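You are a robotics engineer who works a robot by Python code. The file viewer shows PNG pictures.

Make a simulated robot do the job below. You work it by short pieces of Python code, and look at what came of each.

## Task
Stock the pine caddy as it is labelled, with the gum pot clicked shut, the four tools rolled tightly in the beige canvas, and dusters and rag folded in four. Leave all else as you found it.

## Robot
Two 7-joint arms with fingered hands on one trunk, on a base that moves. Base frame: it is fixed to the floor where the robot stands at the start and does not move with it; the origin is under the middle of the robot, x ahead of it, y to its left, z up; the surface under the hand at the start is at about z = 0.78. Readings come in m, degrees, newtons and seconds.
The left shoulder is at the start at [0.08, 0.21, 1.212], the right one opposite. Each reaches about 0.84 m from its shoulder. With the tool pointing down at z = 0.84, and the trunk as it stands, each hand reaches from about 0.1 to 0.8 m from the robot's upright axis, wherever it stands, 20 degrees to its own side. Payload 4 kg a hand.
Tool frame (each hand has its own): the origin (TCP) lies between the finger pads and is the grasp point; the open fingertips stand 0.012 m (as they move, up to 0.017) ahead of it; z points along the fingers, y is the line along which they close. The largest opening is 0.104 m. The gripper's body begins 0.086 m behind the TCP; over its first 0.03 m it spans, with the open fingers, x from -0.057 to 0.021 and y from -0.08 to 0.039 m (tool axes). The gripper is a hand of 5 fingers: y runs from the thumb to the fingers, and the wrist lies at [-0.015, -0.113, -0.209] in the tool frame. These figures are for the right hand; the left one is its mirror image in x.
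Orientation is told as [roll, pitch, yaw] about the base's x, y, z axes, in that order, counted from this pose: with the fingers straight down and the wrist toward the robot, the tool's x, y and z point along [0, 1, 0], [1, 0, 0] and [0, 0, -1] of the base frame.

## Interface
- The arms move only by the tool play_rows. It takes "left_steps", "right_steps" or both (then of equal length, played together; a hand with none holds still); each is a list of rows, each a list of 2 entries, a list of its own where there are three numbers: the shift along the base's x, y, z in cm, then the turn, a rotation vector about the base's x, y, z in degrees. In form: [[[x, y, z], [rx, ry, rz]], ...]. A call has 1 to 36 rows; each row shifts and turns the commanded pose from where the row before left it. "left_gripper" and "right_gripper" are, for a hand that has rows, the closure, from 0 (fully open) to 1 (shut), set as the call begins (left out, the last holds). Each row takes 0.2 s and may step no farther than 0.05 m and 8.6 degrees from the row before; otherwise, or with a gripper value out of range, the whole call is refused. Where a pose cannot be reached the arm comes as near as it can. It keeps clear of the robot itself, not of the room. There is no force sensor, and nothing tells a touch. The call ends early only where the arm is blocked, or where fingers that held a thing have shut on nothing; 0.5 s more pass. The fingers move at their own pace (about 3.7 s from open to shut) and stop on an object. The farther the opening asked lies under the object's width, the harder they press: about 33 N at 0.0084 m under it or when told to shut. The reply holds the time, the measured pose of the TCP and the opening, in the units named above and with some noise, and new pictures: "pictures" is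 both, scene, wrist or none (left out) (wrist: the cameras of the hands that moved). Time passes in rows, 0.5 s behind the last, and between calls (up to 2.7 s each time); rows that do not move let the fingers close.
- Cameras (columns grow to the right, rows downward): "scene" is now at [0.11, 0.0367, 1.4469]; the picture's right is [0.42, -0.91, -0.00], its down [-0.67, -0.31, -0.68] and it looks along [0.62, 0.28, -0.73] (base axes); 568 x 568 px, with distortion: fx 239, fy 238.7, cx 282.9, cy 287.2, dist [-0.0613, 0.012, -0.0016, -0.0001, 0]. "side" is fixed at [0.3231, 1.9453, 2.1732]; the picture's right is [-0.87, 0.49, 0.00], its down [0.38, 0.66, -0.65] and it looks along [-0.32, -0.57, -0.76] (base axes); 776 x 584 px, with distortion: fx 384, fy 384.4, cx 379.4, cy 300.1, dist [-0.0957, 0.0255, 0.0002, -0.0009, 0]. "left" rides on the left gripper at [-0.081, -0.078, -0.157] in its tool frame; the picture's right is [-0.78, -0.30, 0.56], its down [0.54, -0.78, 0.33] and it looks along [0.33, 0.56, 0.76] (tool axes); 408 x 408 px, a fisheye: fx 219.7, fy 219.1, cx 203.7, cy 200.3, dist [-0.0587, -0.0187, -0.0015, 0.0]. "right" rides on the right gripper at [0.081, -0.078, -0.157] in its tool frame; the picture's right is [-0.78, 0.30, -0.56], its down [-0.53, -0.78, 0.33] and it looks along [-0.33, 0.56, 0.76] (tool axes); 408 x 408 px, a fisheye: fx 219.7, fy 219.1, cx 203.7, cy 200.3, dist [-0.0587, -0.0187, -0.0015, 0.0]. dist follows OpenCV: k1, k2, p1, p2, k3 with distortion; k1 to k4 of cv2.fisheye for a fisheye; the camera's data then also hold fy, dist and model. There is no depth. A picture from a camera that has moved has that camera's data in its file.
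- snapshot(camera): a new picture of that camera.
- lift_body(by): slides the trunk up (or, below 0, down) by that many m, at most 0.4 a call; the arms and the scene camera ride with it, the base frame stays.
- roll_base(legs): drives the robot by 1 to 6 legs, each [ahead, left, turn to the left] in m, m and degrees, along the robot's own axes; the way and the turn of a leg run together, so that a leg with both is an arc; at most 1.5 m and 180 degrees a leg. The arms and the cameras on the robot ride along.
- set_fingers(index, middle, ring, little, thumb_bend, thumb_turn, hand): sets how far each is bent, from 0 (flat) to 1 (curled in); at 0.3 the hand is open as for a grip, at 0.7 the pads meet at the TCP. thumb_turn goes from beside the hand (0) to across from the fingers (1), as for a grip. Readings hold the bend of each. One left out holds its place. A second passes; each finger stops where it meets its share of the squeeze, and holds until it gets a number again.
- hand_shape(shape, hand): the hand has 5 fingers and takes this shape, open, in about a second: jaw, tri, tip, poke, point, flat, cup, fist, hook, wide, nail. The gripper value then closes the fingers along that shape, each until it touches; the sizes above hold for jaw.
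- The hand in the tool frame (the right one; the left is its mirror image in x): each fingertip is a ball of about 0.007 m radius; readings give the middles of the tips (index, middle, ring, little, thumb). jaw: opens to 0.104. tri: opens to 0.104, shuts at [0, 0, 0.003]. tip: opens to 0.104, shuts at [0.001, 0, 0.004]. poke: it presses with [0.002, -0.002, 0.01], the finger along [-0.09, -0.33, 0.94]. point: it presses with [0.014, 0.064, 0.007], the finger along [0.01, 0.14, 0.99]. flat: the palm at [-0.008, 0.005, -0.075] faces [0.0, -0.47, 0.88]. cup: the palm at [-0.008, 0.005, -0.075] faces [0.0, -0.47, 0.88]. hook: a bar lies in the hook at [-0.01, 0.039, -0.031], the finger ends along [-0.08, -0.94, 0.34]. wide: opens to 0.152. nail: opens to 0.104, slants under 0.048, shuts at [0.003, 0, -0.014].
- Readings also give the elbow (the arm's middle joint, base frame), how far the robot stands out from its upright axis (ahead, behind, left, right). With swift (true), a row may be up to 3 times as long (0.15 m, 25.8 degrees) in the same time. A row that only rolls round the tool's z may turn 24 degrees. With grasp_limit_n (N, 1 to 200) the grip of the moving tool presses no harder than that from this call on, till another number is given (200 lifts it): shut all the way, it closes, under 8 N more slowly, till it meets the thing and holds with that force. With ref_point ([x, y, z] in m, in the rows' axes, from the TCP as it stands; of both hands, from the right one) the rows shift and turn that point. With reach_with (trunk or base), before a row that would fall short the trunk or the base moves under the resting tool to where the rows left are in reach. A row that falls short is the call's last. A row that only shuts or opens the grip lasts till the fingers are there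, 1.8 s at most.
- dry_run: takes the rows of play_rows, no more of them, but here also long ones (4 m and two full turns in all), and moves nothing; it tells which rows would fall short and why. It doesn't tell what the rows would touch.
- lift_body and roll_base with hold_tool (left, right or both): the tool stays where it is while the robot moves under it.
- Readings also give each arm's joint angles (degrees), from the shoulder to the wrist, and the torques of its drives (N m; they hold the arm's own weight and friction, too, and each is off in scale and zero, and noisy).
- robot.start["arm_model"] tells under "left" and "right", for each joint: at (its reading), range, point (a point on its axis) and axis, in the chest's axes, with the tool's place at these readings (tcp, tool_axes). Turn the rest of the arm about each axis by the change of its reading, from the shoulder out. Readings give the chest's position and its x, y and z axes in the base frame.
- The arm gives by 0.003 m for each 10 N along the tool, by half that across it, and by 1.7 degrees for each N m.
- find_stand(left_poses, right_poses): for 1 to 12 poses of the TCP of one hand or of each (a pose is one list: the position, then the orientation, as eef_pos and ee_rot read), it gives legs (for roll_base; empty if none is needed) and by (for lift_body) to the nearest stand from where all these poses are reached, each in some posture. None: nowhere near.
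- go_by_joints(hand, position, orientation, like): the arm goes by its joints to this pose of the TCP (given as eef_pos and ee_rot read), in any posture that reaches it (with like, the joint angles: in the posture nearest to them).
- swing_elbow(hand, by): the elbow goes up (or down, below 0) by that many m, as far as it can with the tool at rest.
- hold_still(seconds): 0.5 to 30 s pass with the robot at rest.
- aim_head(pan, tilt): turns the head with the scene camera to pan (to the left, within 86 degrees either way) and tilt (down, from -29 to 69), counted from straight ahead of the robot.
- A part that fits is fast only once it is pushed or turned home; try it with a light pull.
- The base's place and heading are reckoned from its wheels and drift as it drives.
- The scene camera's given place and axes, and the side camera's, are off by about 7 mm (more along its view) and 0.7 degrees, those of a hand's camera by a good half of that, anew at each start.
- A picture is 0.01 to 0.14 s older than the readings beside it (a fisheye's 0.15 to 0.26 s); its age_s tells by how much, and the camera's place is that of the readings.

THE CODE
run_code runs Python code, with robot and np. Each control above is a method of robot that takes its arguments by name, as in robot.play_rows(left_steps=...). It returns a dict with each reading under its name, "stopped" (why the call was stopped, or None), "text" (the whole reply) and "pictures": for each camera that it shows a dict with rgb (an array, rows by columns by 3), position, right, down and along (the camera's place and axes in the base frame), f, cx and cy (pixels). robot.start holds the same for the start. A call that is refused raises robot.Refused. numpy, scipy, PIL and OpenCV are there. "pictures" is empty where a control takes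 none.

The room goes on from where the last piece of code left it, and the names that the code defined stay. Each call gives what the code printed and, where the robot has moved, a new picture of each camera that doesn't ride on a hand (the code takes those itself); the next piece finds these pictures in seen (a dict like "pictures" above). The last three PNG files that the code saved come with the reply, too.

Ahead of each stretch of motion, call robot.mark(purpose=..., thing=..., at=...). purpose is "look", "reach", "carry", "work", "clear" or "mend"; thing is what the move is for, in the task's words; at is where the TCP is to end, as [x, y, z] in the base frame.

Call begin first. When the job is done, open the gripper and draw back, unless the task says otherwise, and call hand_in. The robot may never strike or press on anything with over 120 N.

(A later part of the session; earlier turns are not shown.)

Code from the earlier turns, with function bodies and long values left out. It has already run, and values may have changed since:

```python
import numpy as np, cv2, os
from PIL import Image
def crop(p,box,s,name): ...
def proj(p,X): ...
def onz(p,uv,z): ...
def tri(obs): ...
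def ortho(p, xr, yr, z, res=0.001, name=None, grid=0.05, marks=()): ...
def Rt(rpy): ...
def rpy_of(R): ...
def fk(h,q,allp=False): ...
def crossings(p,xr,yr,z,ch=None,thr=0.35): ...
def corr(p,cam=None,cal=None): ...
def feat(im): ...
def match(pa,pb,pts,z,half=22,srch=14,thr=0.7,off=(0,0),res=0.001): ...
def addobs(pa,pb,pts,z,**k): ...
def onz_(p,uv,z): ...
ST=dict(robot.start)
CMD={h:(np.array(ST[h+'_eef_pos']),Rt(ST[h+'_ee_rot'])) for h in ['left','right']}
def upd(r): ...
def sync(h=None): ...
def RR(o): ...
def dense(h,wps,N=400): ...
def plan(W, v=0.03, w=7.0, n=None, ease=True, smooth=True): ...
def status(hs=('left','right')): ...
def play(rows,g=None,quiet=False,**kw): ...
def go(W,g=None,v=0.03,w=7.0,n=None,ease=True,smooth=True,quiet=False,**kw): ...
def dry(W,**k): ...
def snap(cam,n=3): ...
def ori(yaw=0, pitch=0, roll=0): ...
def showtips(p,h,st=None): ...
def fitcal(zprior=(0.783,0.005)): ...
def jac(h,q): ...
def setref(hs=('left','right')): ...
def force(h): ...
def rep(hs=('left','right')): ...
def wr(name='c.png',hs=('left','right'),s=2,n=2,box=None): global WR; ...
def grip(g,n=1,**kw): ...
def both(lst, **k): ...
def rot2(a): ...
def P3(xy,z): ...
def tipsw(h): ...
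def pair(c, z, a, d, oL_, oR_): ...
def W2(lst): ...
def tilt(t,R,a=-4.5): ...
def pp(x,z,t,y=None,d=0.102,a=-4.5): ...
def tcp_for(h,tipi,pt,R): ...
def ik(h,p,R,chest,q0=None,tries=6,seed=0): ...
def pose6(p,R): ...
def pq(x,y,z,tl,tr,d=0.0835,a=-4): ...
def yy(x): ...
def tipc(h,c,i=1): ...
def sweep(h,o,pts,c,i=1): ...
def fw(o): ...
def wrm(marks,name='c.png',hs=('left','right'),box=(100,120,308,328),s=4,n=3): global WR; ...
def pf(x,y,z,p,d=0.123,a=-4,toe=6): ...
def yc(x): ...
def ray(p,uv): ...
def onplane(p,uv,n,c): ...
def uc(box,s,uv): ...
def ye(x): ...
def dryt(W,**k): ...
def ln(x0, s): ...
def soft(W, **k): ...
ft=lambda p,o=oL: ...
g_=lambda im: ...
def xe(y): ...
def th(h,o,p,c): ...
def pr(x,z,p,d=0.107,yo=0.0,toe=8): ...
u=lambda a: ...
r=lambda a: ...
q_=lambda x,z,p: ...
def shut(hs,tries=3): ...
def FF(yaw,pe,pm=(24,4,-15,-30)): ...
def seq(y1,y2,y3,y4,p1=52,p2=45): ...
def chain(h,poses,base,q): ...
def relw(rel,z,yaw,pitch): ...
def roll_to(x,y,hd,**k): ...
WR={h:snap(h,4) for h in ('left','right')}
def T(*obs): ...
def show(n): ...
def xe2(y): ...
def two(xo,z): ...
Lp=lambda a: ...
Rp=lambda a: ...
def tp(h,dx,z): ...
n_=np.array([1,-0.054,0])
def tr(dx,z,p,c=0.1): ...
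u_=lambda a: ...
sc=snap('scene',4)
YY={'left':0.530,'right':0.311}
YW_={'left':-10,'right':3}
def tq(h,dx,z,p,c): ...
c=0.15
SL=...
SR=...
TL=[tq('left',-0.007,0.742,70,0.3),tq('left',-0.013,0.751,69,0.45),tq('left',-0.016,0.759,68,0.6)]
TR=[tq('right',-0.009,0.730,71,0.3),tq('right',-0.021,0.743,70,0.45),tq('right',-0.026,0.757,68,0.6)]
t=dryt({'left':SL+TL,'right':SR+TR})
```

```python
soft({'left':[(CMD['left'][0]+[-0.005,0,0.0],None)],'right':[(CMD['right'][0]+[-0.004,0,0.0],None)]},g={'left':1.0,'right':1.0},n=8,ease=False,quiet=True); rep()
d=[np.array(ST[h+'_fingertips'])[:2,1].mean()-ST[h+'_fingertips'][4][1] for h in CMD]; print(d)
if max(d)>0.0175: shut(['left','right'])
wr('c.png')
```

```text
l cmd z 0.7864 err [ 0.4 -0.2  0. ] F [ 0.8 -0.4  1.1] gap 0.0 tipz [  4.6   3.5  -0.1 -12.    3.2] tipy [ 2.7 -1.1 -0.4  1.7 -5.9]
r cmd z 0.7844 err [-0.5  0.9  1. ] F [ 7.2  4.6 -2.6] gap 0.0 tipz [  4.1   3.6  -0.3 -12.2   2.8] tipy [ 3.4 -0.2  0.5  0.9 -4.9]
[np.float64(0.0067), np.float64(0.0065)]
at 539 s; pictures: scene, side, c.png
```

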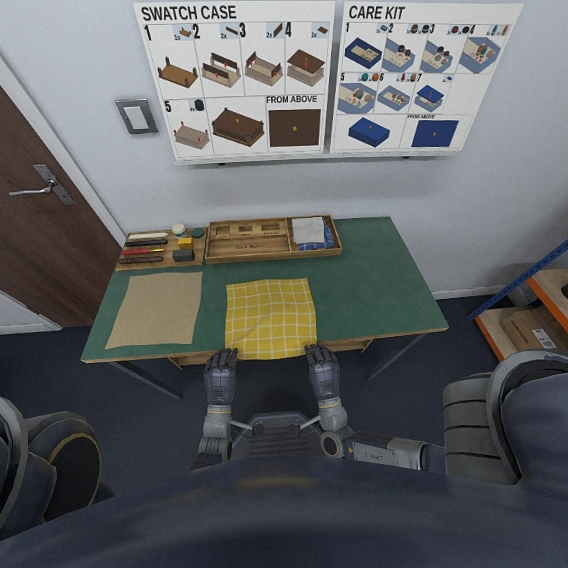

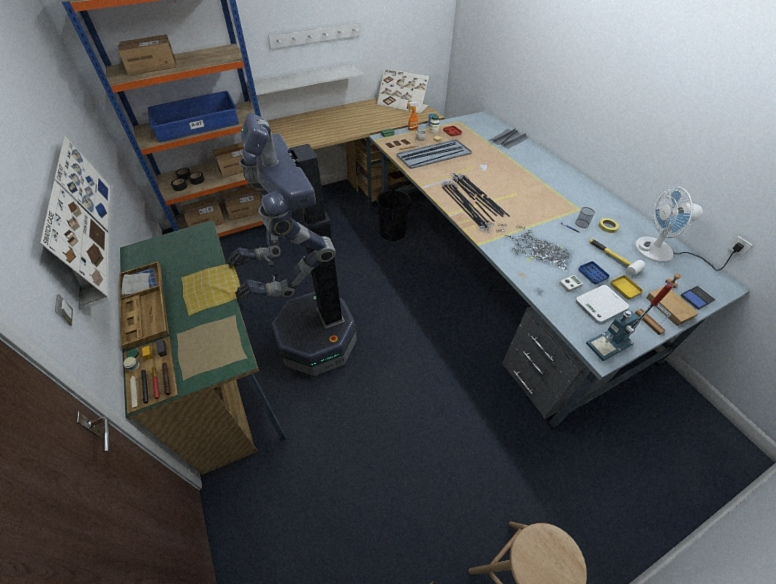

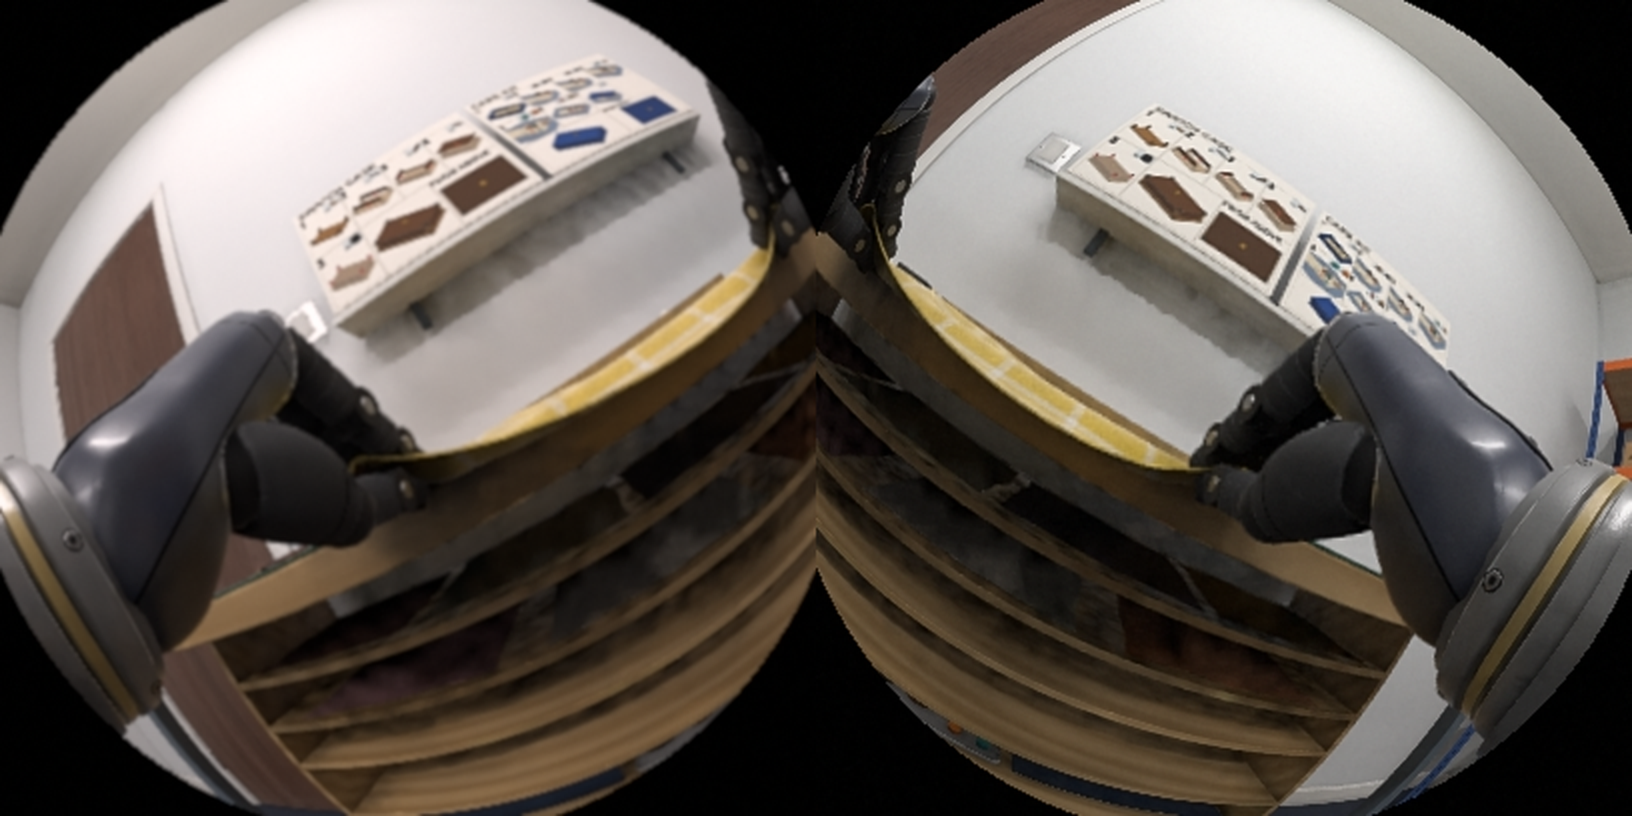

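```python
yb=lambda x:0.4205-(x-0.315)*0.07
LIFT=[pf(0.318,yb(0.318),0.83,62,d=0.1095,a=-4.5),pf(0.345,yb(0.345),0.92,54,d=0.110),pf(0.385,yb(0.385),1.0,50,d=0.1105),pf(0.425,yb(0.425),1.07,48,d=0.1105)]
t=dryt(W2(LIFT)); print(t)
if t.startswith('every'):
    robot.mark(purpose='carry',thing='yellow duster',at=[0.385,-0.155,1.07])
    go(W2(LIFT),v=0.025)
    wr('c.png')
    sd=snap('side',4); crop(sd,(150,190,270,320),7,'b.png')
```

```text
every row is in reach
left pos [0.433, 0.5225, 1.07] rot [0.4, -48.2, -10.3] gap 0.0 err mm [ 0.3 -0.5  0. ] q [32.3, -15.0, -50.0, 138.6, -17.1, -42.7, 1.8] tq [-0.14, 0.82, -0.22, 5.16, 0.1, 1.45, 0.0]
right pos [0.4175, 0.3042, 1.0707] rot [0.3, -48.5, 1.8] gap 0.0 err mm [0.2 1.6 0.7] q [-63.5, -11.4, 36.0, 138.3, -28.0, -50.0, 28.0] tq [0.18, 0.77, 0.4, 5.12, -0.51, 1.28, -0.04]
at 545 s; pictures: scene, side, c.png, b.png
```

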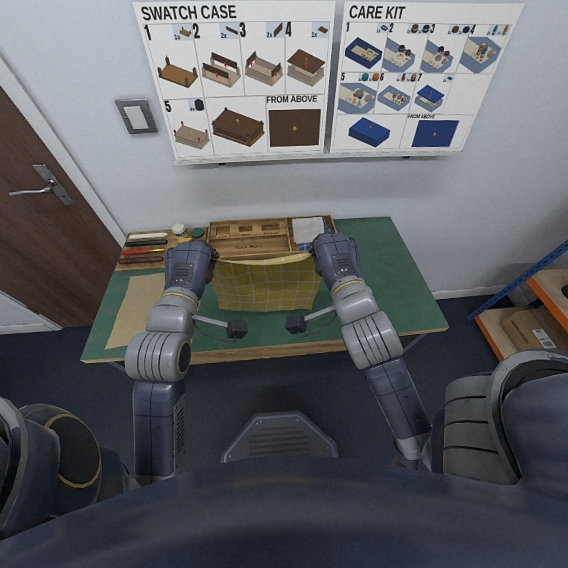

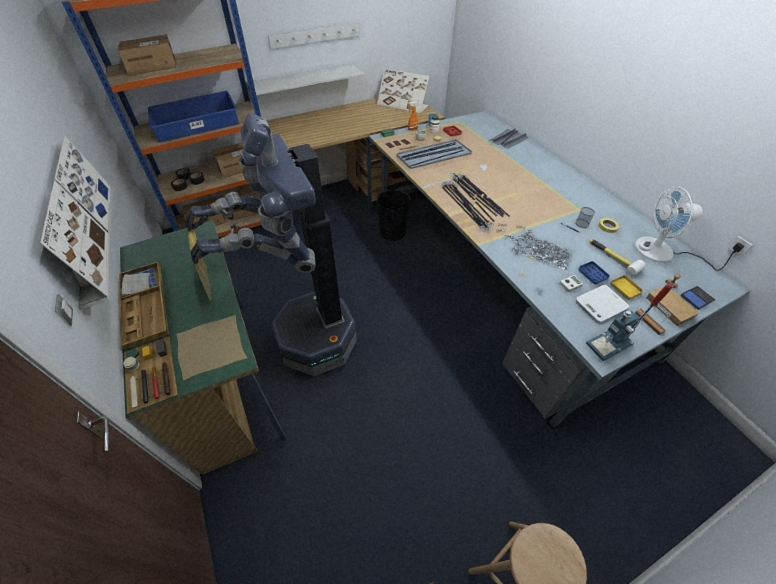

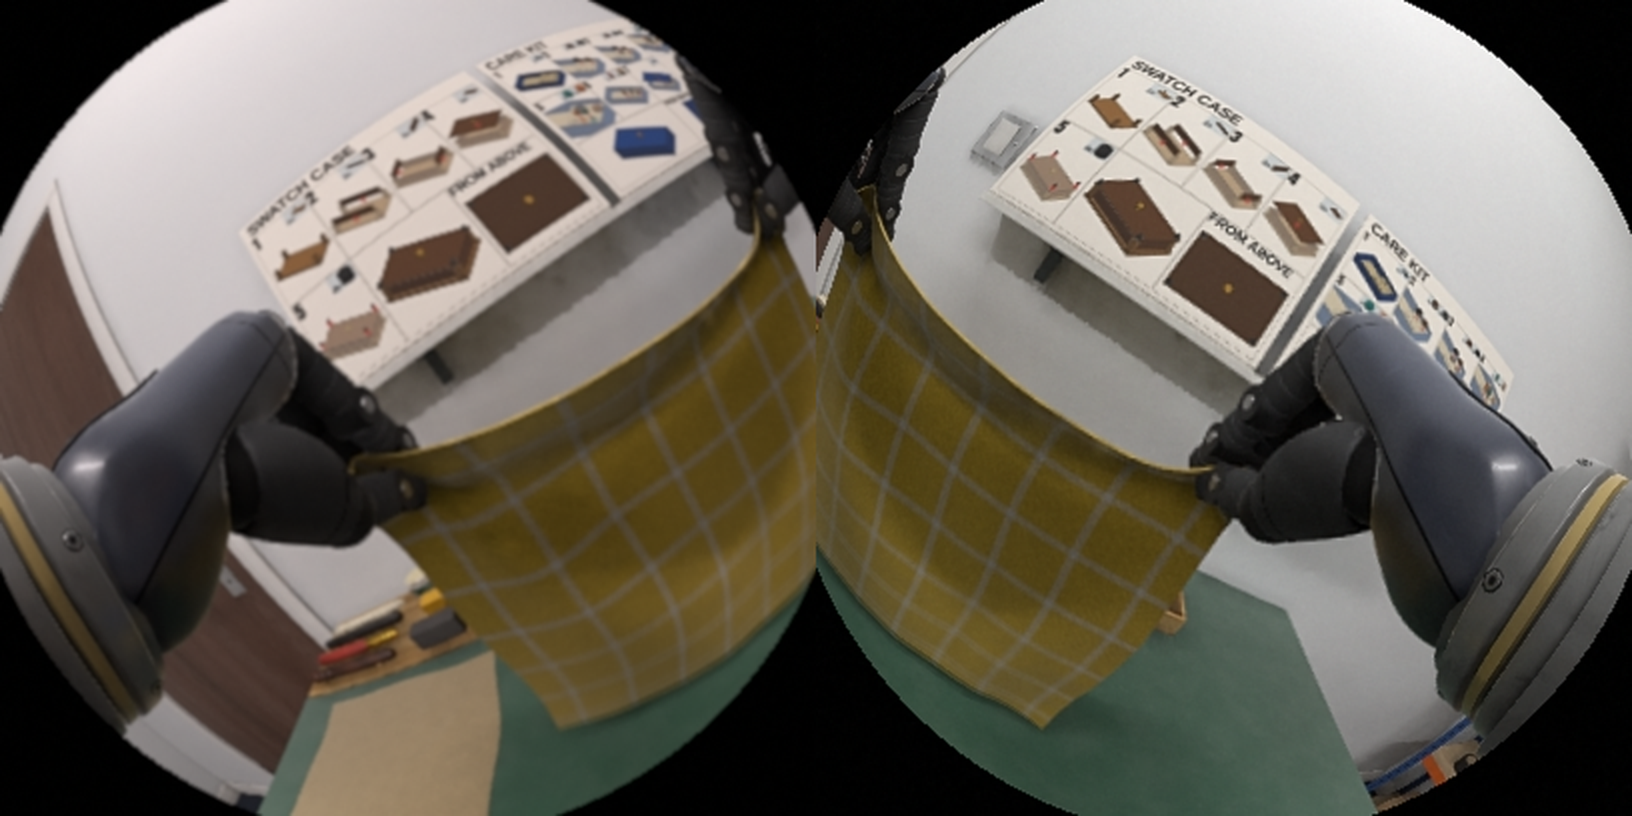

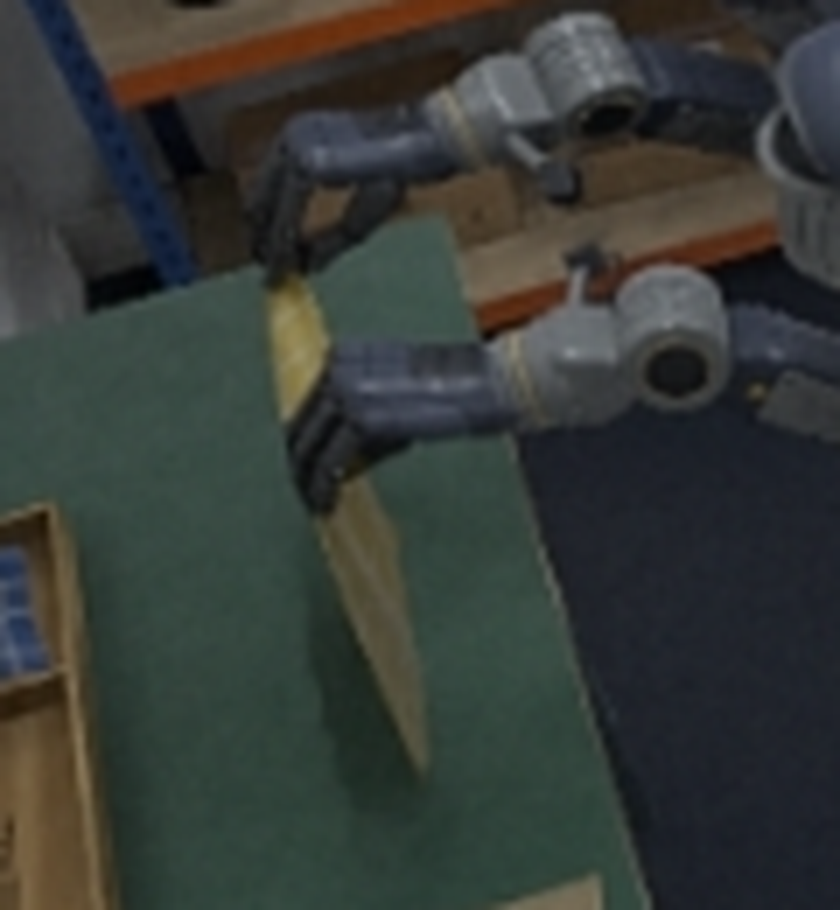

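```python
sc=snap('scene',4); crop(sc,(190,230,350,330),6,'a.png')
print(tri([(WR['left'],Lp((558,729))),(sc,(218.5,309))]),tri([(WR['right'],Rp((1043,728))),(sc,(315,309))]))
print(CMD['left'][0],CMD['right'][0])
robot.mark(purpose='carry',thing='yellow duster',at=[0.385,-0.155,1.07])
roll_to(-0.06,-0.012,-4); status()
sc=snap('scene',4); crop(sc,(190,230,350,330),6,'b.png')
wr('c.png')
```

```text
(array([0.4579, 0.5637, 0.8169]), [array([ 0.2, -0.7]), array([-0.2,  0.4])]) (array([0.5267, 0.2237, 0.6145]), [array([-0. , -0.1]), array([0. , 0.1])])
[0.43270809 0.52303083 1.07      ] [0.41729191 0.30256917 1.07      ]
None [-0.0569, -0.0302, -3.2]
left pos [0.3973, 0.0525, 1.0701] rot [0.7, -48.2, -9.6] gap 0.0 err mm [0. 0. 0.] q [32.3, -15.1, -49.7, 138.6, -16.8, -42.5, 1.6] tq [-0.23, 0.05, -0.01, 5.93, 0.05, 1.4, -0.06]
right pos [0.3847, -0.1665, 1.0703] rot [0.8, -48.0, 2.3] gap 0.0 err mm [0. 0. 0.] q [-63.6, -10.6, 36.2, 138.4, -27.2, -51.0, 26.9] tq [-0.38, 1.88, -0.08, 5.4, -0.49, 1.09, -0.05]
at 549 s; pictures: scene, side, a.png, b.png, c.png
```

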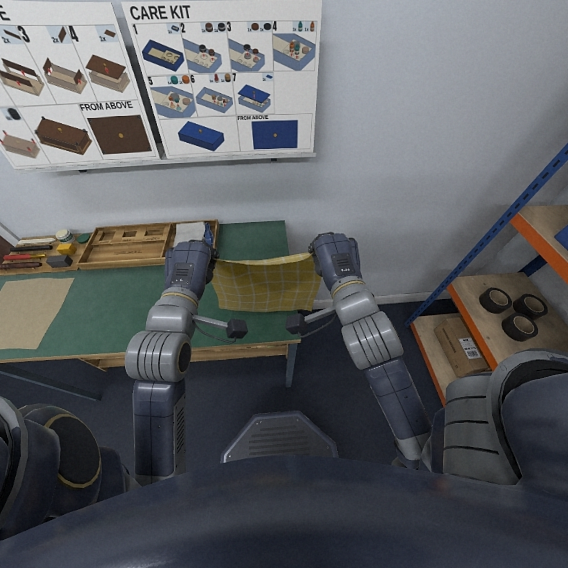

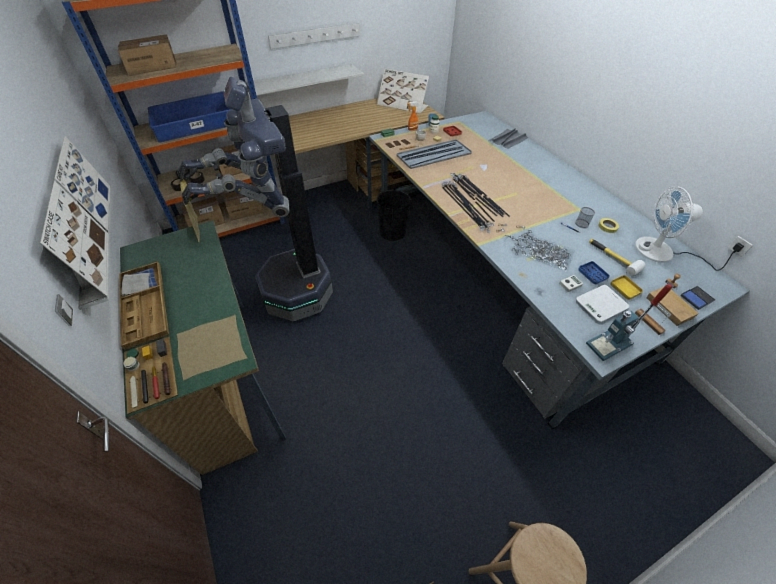

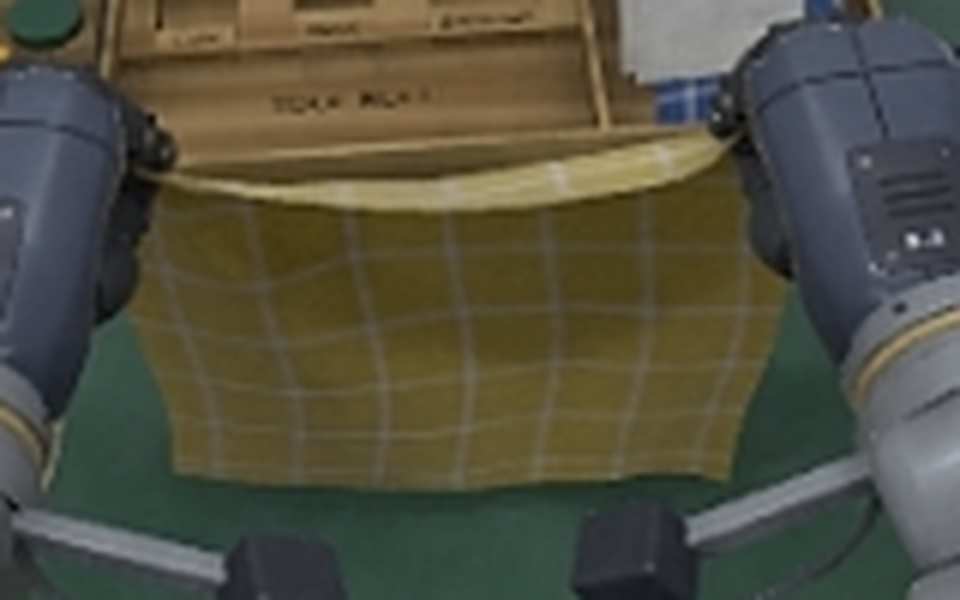

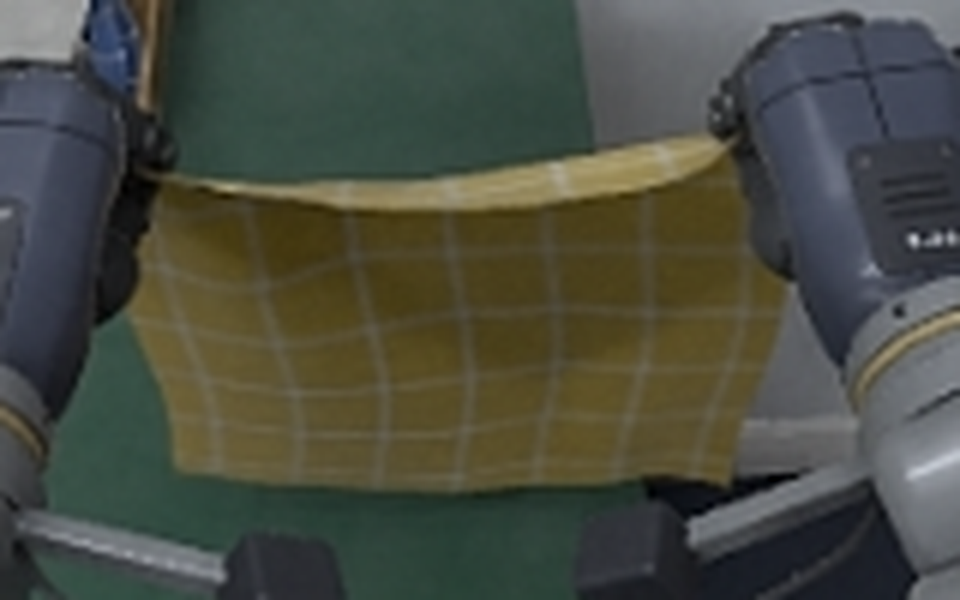

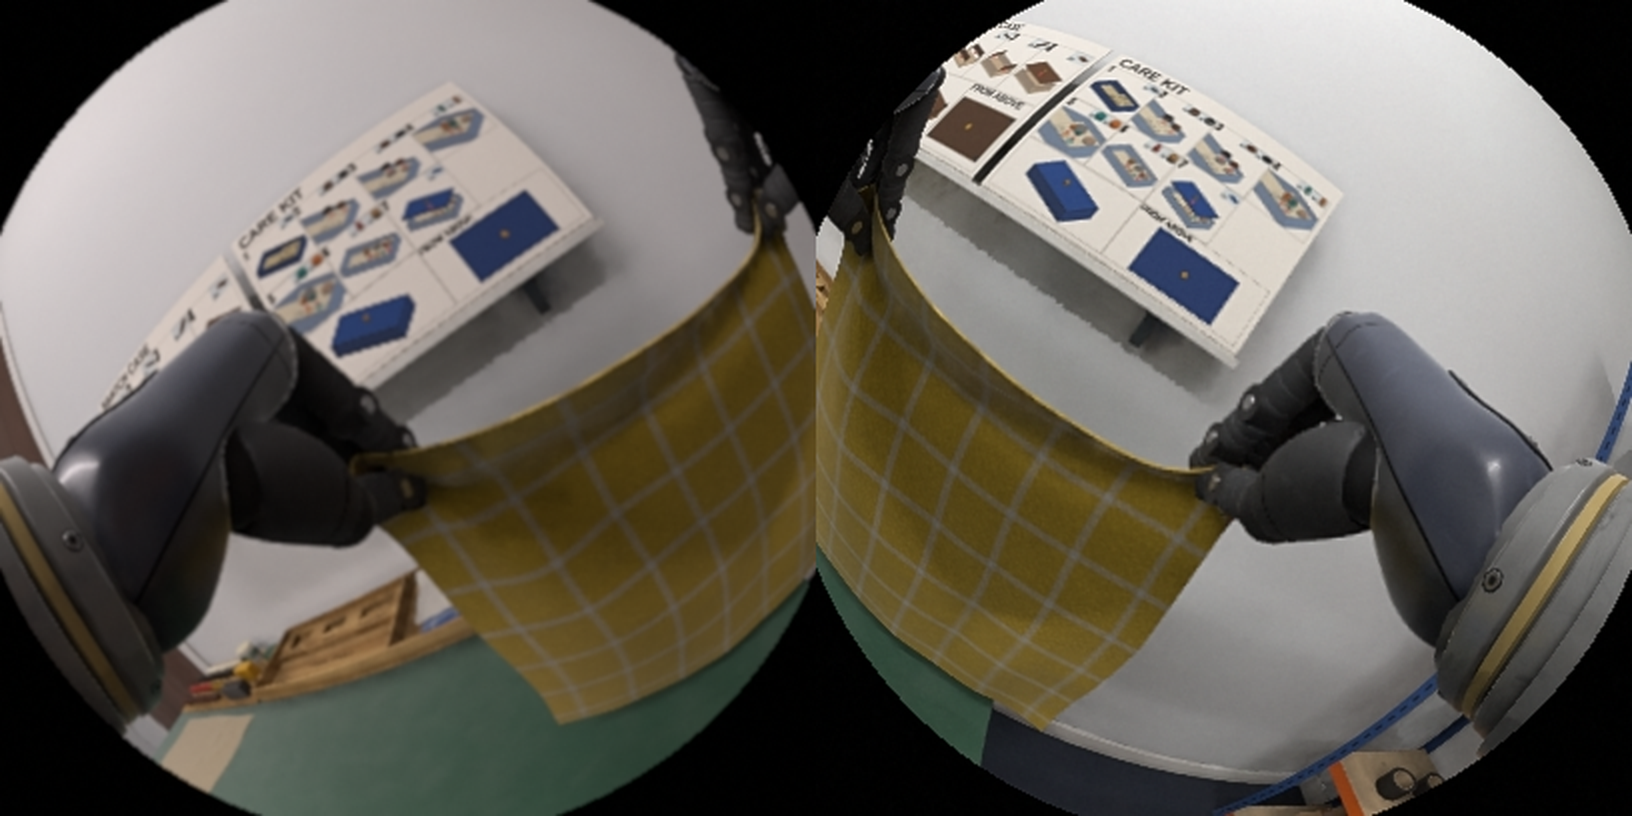

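```python
u_=lambda a:uc((190,230),6,a)
print('LL',tri([(WR['left'],Lp((560,724))),(sc,u_((175,471)))]),'LR',tri([(WR['right'],Rp((1045,731))),(sc,u_((728,484)))]))
ortho(sc,(0.26,0.86),(-0.26,0.2),0.781,res=0.0006,name='a.png',grid=0.02,marks=[(x,ye(x)) for x in (0.32,0.4,0.5,0.6,0.7,0.8)]+[(xe(y),y) for y in (-0.1,0,0.1)])
print(onz(WR['right'],[Rp((993,700)),Rp((982,760))],0.781),ye(0.42),ye(0.38))
```

```text
LL (array([0.4317, 0.0978, 0.8065]), [array([ 0.1, -0.2]), array([-0.1,  0.1])]) LR (array([ 0.3653, -0.1752,  0.8437]), [array([ 0.1, -1.3]), array([0.2, 0.8])])
[[ 0.4076 -0.1446  0.781 ]
 [ 0.3305 -0.1424  0.781 ]] -0.14782 -0.1451
at 549 s; pictures: a.png
```

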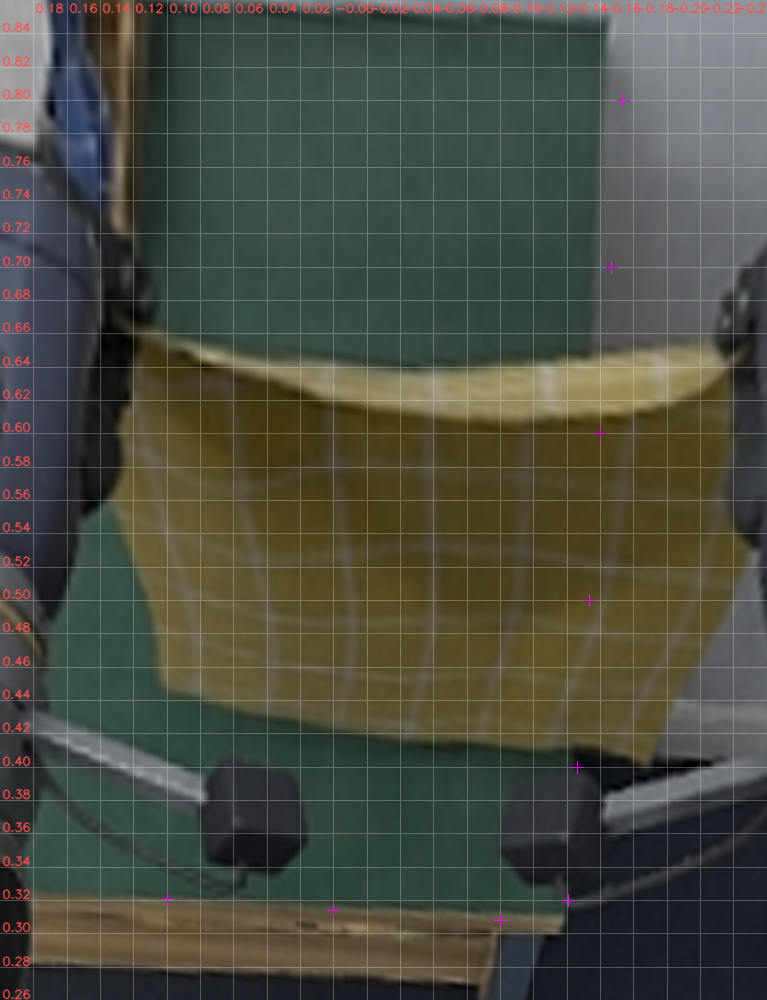

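```python
def ye(x): return -0.140-0.052*(x-0.31)
def ln(x0,s):
    a=np.radians(-3); return np.array([x0,ye(x0)])+s*np.array([-np.sin(a),np.cos(a)])
ycy=lambda x:-0.046-(x-0.39)*0.052
D_=0.1115
LAY=[pf(0.386,ycy(0.386),1.050,46,d=D_,a=0),pf(0.42,ycy(0.42),1.028,42,d=D_,a=-1),pf(0.47,ycy(0.47)+0.002,0.986,38,d=D_,a=-2.5),pf(0.525,ycy(0.525)+0.005,0.928,35,d=D_,a=-3.2)]
BK=[pf(0.515,ycy(0.515)+0.007,0.895,35,d=D_,a=-3.2),pf(0.465,ycy(0.465)+0.009,0.845,35,d=D_,a=-3.2),pf(0.412,ycy(0.412)+0.011,0.804,35,d=D_,a=-3.2)]
t=dryt(W2(LAY+BK)); print(t)
if t.startswith('every'):
    robot.mark(purpose='work',thing='yellow duster',at=[0.41,-0.148,0.804])
    go(W2(LAY),v=0.016)
    wr('c.png')
    sc=snap('scene',4)
    Image.fromarray(np.hstack([ortho(WR['left'],(0.30,0.58),(-0.22,0.14),0.782,0.0006,grid=0.02),ortho(WR['right'],(0.30,0.58),(-0.22,0.14),0.782,0.0006,grid=0.02),ortho(sc,(0.30,0.58),(-0.22,0.14),0.782,0.0006,grid=0.02)])).save('a.png')
```

```text
every row is in reach
left pos [0.53, 0.0655, 0.9286] rot [-0.2, -34.9, -9.1] gap 0.0 err mm [-1.2  2.2  0.6] q [33.8, 10.3, -47.5, 103.1, -7.1, -39.2, 15.1] tq [-0.26, 5.69, 1.16, 6.3, -0.08, 1.31, 0.01]
right pos [0.5187, -0.1564, 0.9285] rot [0.0, -35.2, 2.9] gap 0.0 err mm [-0.1  2.9  0.5] q [-53.6, 11.5, 43.7, 101.4, -10.9, -37.3, 2.4] tq [0.3, 6.34, -0.97, 6.51, -0.04, 1.23, -0.06]
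at 554 s; pictures: scene, side, c.png, a.png
```

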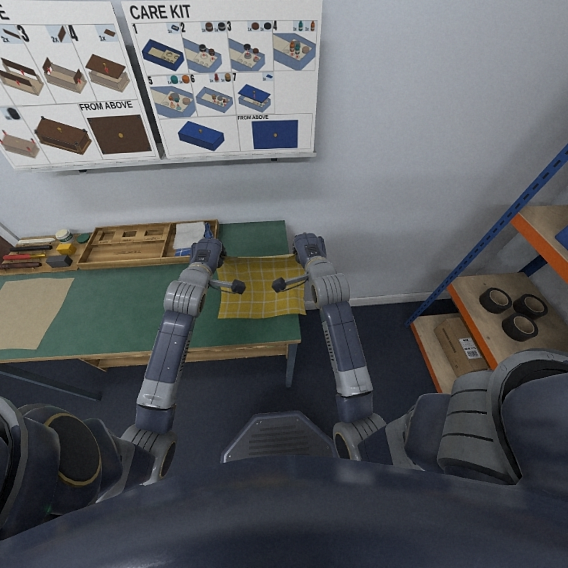

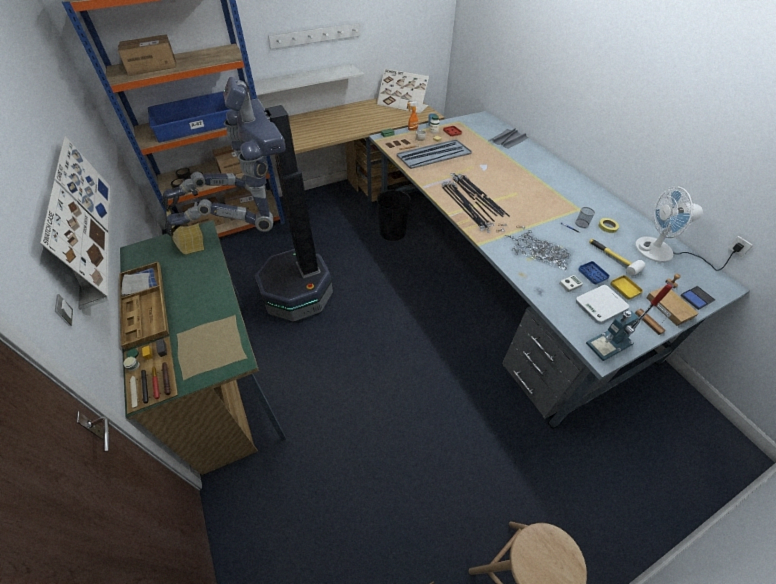

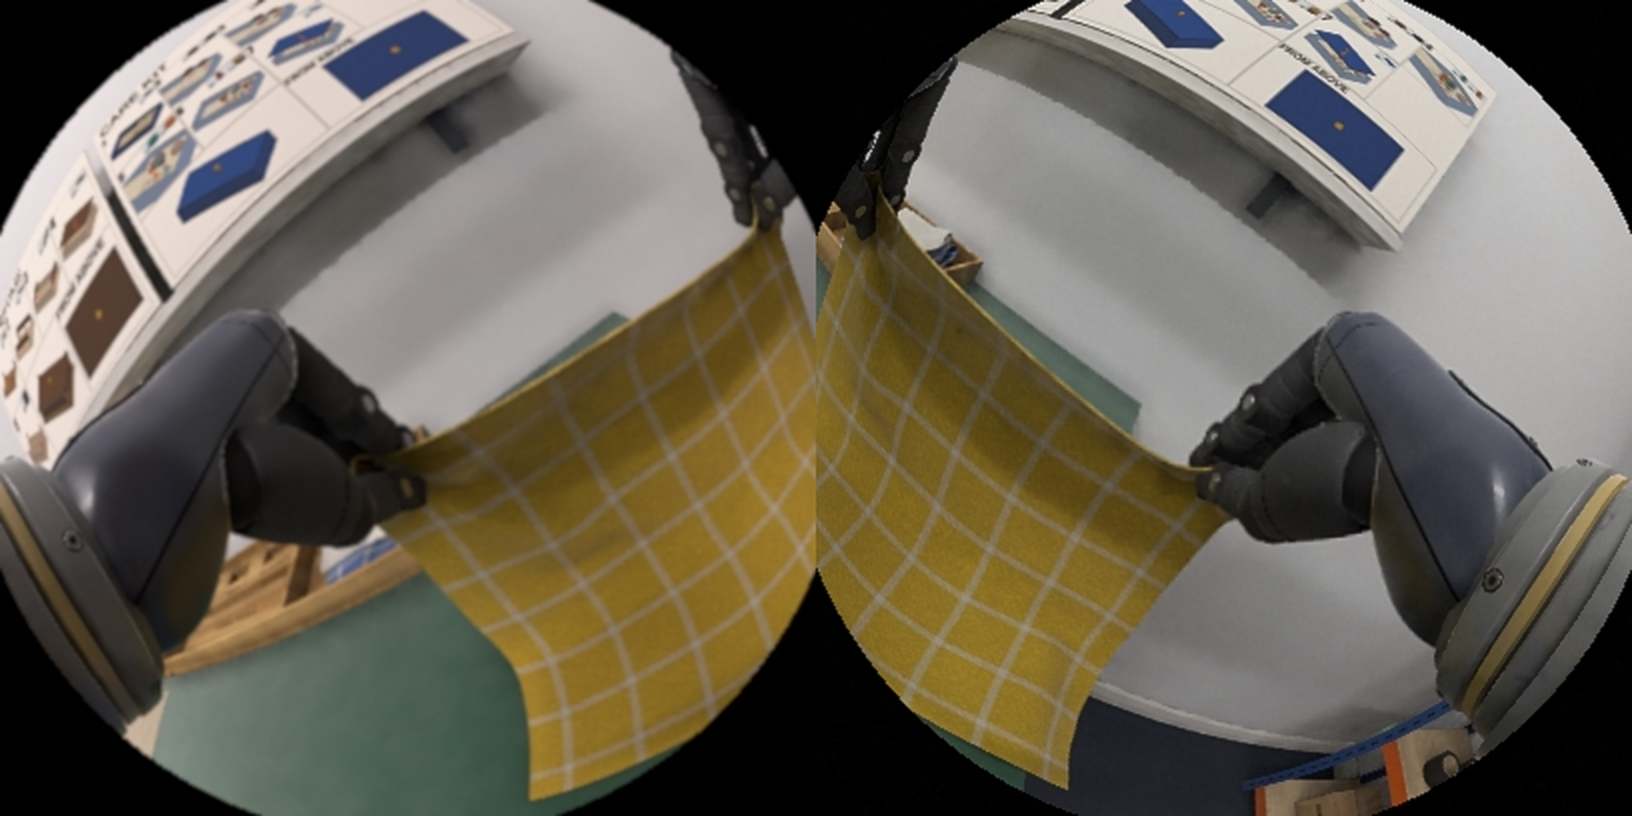

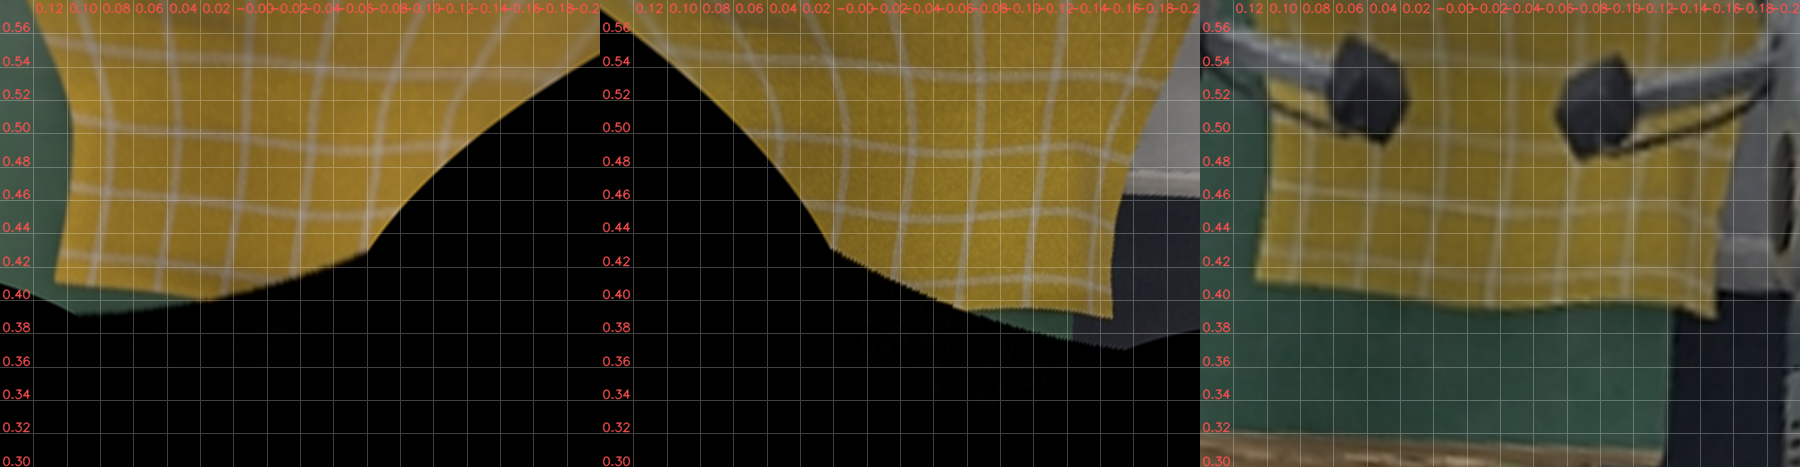

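```python
BK=[pf(0.527,-0.042,0.897,35,d=D_,a=-3.4),pf(0.478,-0.036,0.846,35,d=D_,a=-3.6),pf(0.435,-0.033,0.812,35,d=D_,a=-3.7)]
t=dryt(W2(BK)); print(t)
if t.startswith('every'):
    go(W2(BK),v=0.014)
    wr('c.png')
    sc=snap('scene',4)
    Image.fromarray(np.hstack([ortho(WR['left'],(0.33,0.60),(-0.22,0.14),0.784,0.0006,grid=0.02),ortho(WR['right'],(0.33,0.60),(-0.22,0.14),0.784,0.0006,grid=0.02),ortho(sc,(0.33,0.60),(-0.22,0.14),0.784,0.0006,grid=0.02)])).save('a.png')
```

```text
every row is in reach
left pos [0.4408, 0.0813, 0.8123] rot [-0.2, -34.9, -9.7] gap 0.0 err mm [-1.4  3.   0.3] q [27.3, -17.5, -26.0, 99.6, 25.4, -14.3, -34.6] tq [0.44, 1.6, -0.68, 7.21, 0.13, 1.08, 0.0]
right pos [0.4266, -0.1419, 0.8122] rot [0.0, -34.8, 2.3] gap 0.0 err mm [-1.2  2.4  0.2] q [-65.7, -14.9, 31.5, 97.5, -55.2, -30.9, 69.0] tq [-0.1, 1.81, 1.1, 6.69, -0.46, 0.35, -0.11]
at 557 s; pictures: scene, side, c.png, a.png
```

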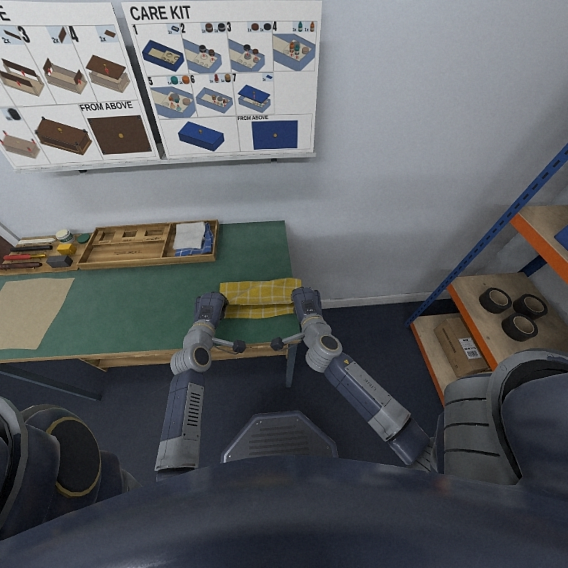

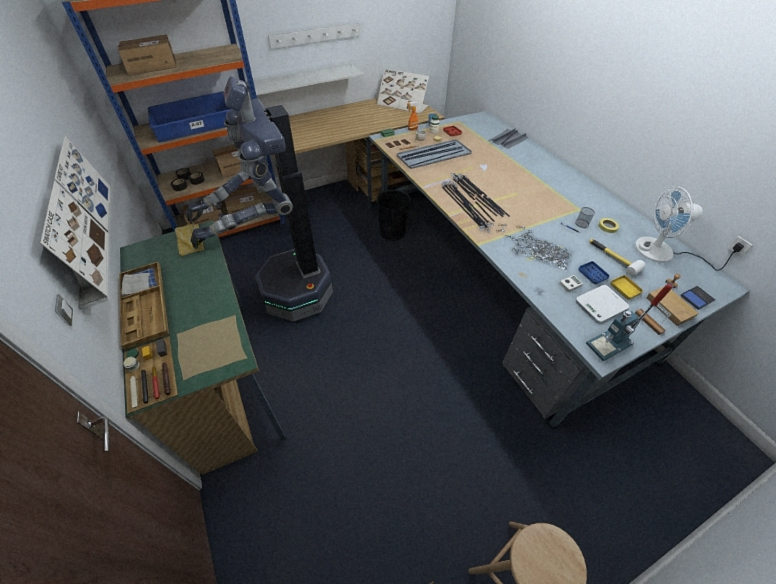

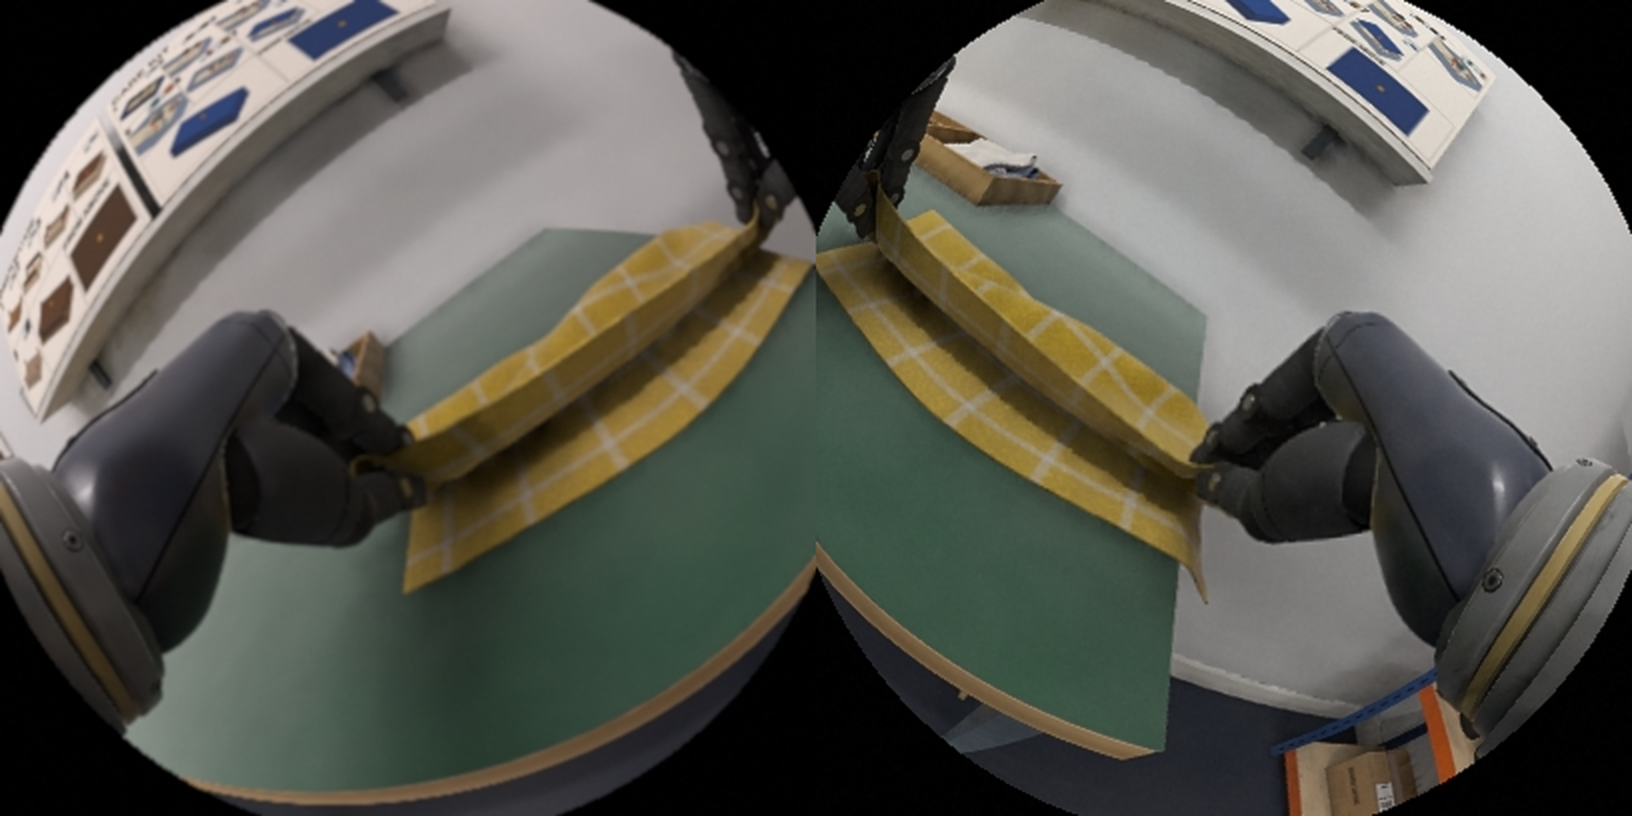

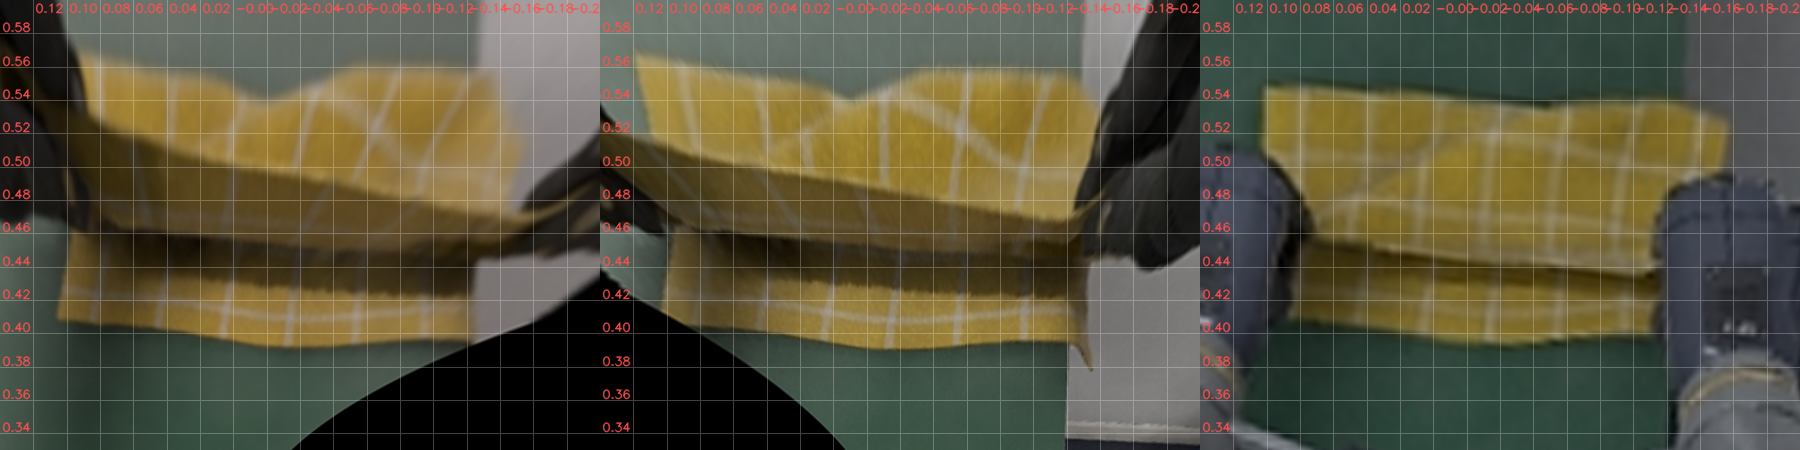

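```python
E_=[pf(0.416,-0.033,0.804,35,d=D_,a=-3.5)]
go(W2(E_),n=3,quiet=True)
wr('c.png')
sc=snap('scene',4); ortho(sc,(0.33,0.60),(-0.22,0.14),0.784,0.0004,name='a.png',grid=0.02)
# plan the way on: the right hand to the table's right end in the posture that suits the second fold
GOOD=[80,40,-70,65,120,-105,-95]
for b in [(0.12,0.08,1.135,0),(0.11,0.08,1.135,10),(0.11,0.08,1.135,24)]:
    o=ori(87,57); x0=0.468; y0=ye(x0)
    S1=[th('right',o,p_,0.35) for p_ in [(x0,y0-0.06,0.742),(x0,y0+0.001,0.736),(x0,y0-0.0105,0.770)]]
    DR=[(P3(ln(x0,-0.05),0.826),ori(86,50)),(P3(ln(x0,-0.128),0.835),ori(86,42))]
    F=[(P3(ln(x0,s_),z_),ori(86,p_)) for s_,z_,p_ in [(-0.10,0.885,24),(-0.04,0.905,4),(0.02,0.887,-15),(0.064,0.848,-30),(0.087,0.812,-37)]]
    for q0 in (GOOD,[60,30,-50,60,100,-60,-90],[-85,-55,90,60,120,-60,-95],ST['right_joint angles']):
        out,qs=chain('right',S1+DR+F,b,q0); print(b,np.round(out,1),qs[0],qs[4],qs[-1])
```

```text
(0.12, 0.08, 1.135, 0) [0. 0. 0. 0. 0. 0. 0. 0. 0. 0.] [  80.   38.  -76.   50.  126. -113. -113.] [  86.   53.  -76.   58.  125. -113. -105.] [ 37.  67. -93. 108.  67. -94. -16.]
(0.12, 0.08, 1.135, 0) [0. 0. 0. 0. 0. 0. 0. 0. 0. 0.] [  81.   44.  -88.   50.  136. -109. -116.] [  87.   55.  -80.   58.  128. -111. -106.] [ 37.  69. -95. 108.  68. -92. -15.]
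(0.12, 0.08, 1.135, 0) [0.  0.  0.  0.  0.  0.  0.  2.2 6.6 0. ] [ -99.  -48.   82.   50.  145. -106. -120.] [ -93.  -61.   88.   58.  138. -107. -111.] [ -74.   44.   75.  108.  -47. -113. -105.]
(0.12, 0.08, 1.135, 0) [0.  0.  0.  0.  0.  0.  0.  2.2 6.6 7. ] [-99. -49.  81.  50. -35. 105.  60.] [-93. -62.  87.  58. -40. 106.  69.] [-105.  -13.   85.  125. -162.  108.  122.]
(0.11, 0.08, 1.135, 10) [0. 0. 0. 0. 0. 0. 0. 0. 0. 0.] [  96.   42.  -86.   52.  131. -113. -115.] [ 101.   57.  -85.   58.  131. -113. -109.] [ 53.  65. -95. 114.  65. -96. -15.]
(0.11, 0.08, 1.135, 10) [0. 0. 0. 0. 0. 0. 0. 0. 0. 0.] [  96.   43.  -88.   52.  132. -112. -116.] [ 101.   57.  -85.   58.  131. -113. -109.] [ 53.  65. -95. 114.  65. -96. -15.]
(0.11, 0.08, 1.135, 10) [0.  0.  0.  0.  0.  0.  0.  0.  2.8 4.4] [ -86.  -54.   71.   52.  152. -106. -125.] [ -79.  -64.   83.   58.  142. -108. -114.] [-105.  -28.   90.  124.   33. -111.  -44.]
(0.11, 0.08, 1.135, 10) [0.  0.  0.  0.  0.  0.  0.  0.  2.8 4.4] [-84. -50.  79.  52. -35. 108.  58.] [-79. -63.  85.  58. -41. 109.  67.] [-105.  -28.   90.  124. -147.  111.  136.]
(0.11, 0.08, 1.135, 24) [1.7 2.5 3.5 4.  3.3 5.1 3.1 0.  0.  0. ] [ 105.   60. -122.   44.  162. -113. -135.] [ 105.   77. -125.   46.  162. -113. -133.] [  57.  111. -130.  124.   87.  -46.   -2.]
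(0.11, 0.08, 1.135, 24) [1.7 2.5 3.5 4.  3.3 5.1 3.1 0.  0.  0. ] [ 105.   60. -122.   44.  162. -113. -135.] [ 105.   77. -125.   46.  162. -113. -133.] [  57.  111. -130.  124.   87.  -46.   -2.]
(0.11, 0.08, 1.135, 24) [0.  0.  0.  0.  0.8 0.  0.  0.  0.  0. ] [ -66.  -57.   65.   51.  153. -111. -129.] [ -58.  -64.   84.   58.  138. -113. -116.] [-100.  -59.   81.  124.   60. -100.  -18.]
(0.11, 0.08, 1.135, 24) [0.  0.  0.  0.  0.8 0.  0.  0.  0.  0. ] [-67. -58.  63.  51. -25. 110.  49.] [-58. -64.  84.  58. -42. 113.  64.] [-100.  -59.   81.  124. -120.  100.  162.]
at 558 s; pictures: scene, side, c.png, a.png
```

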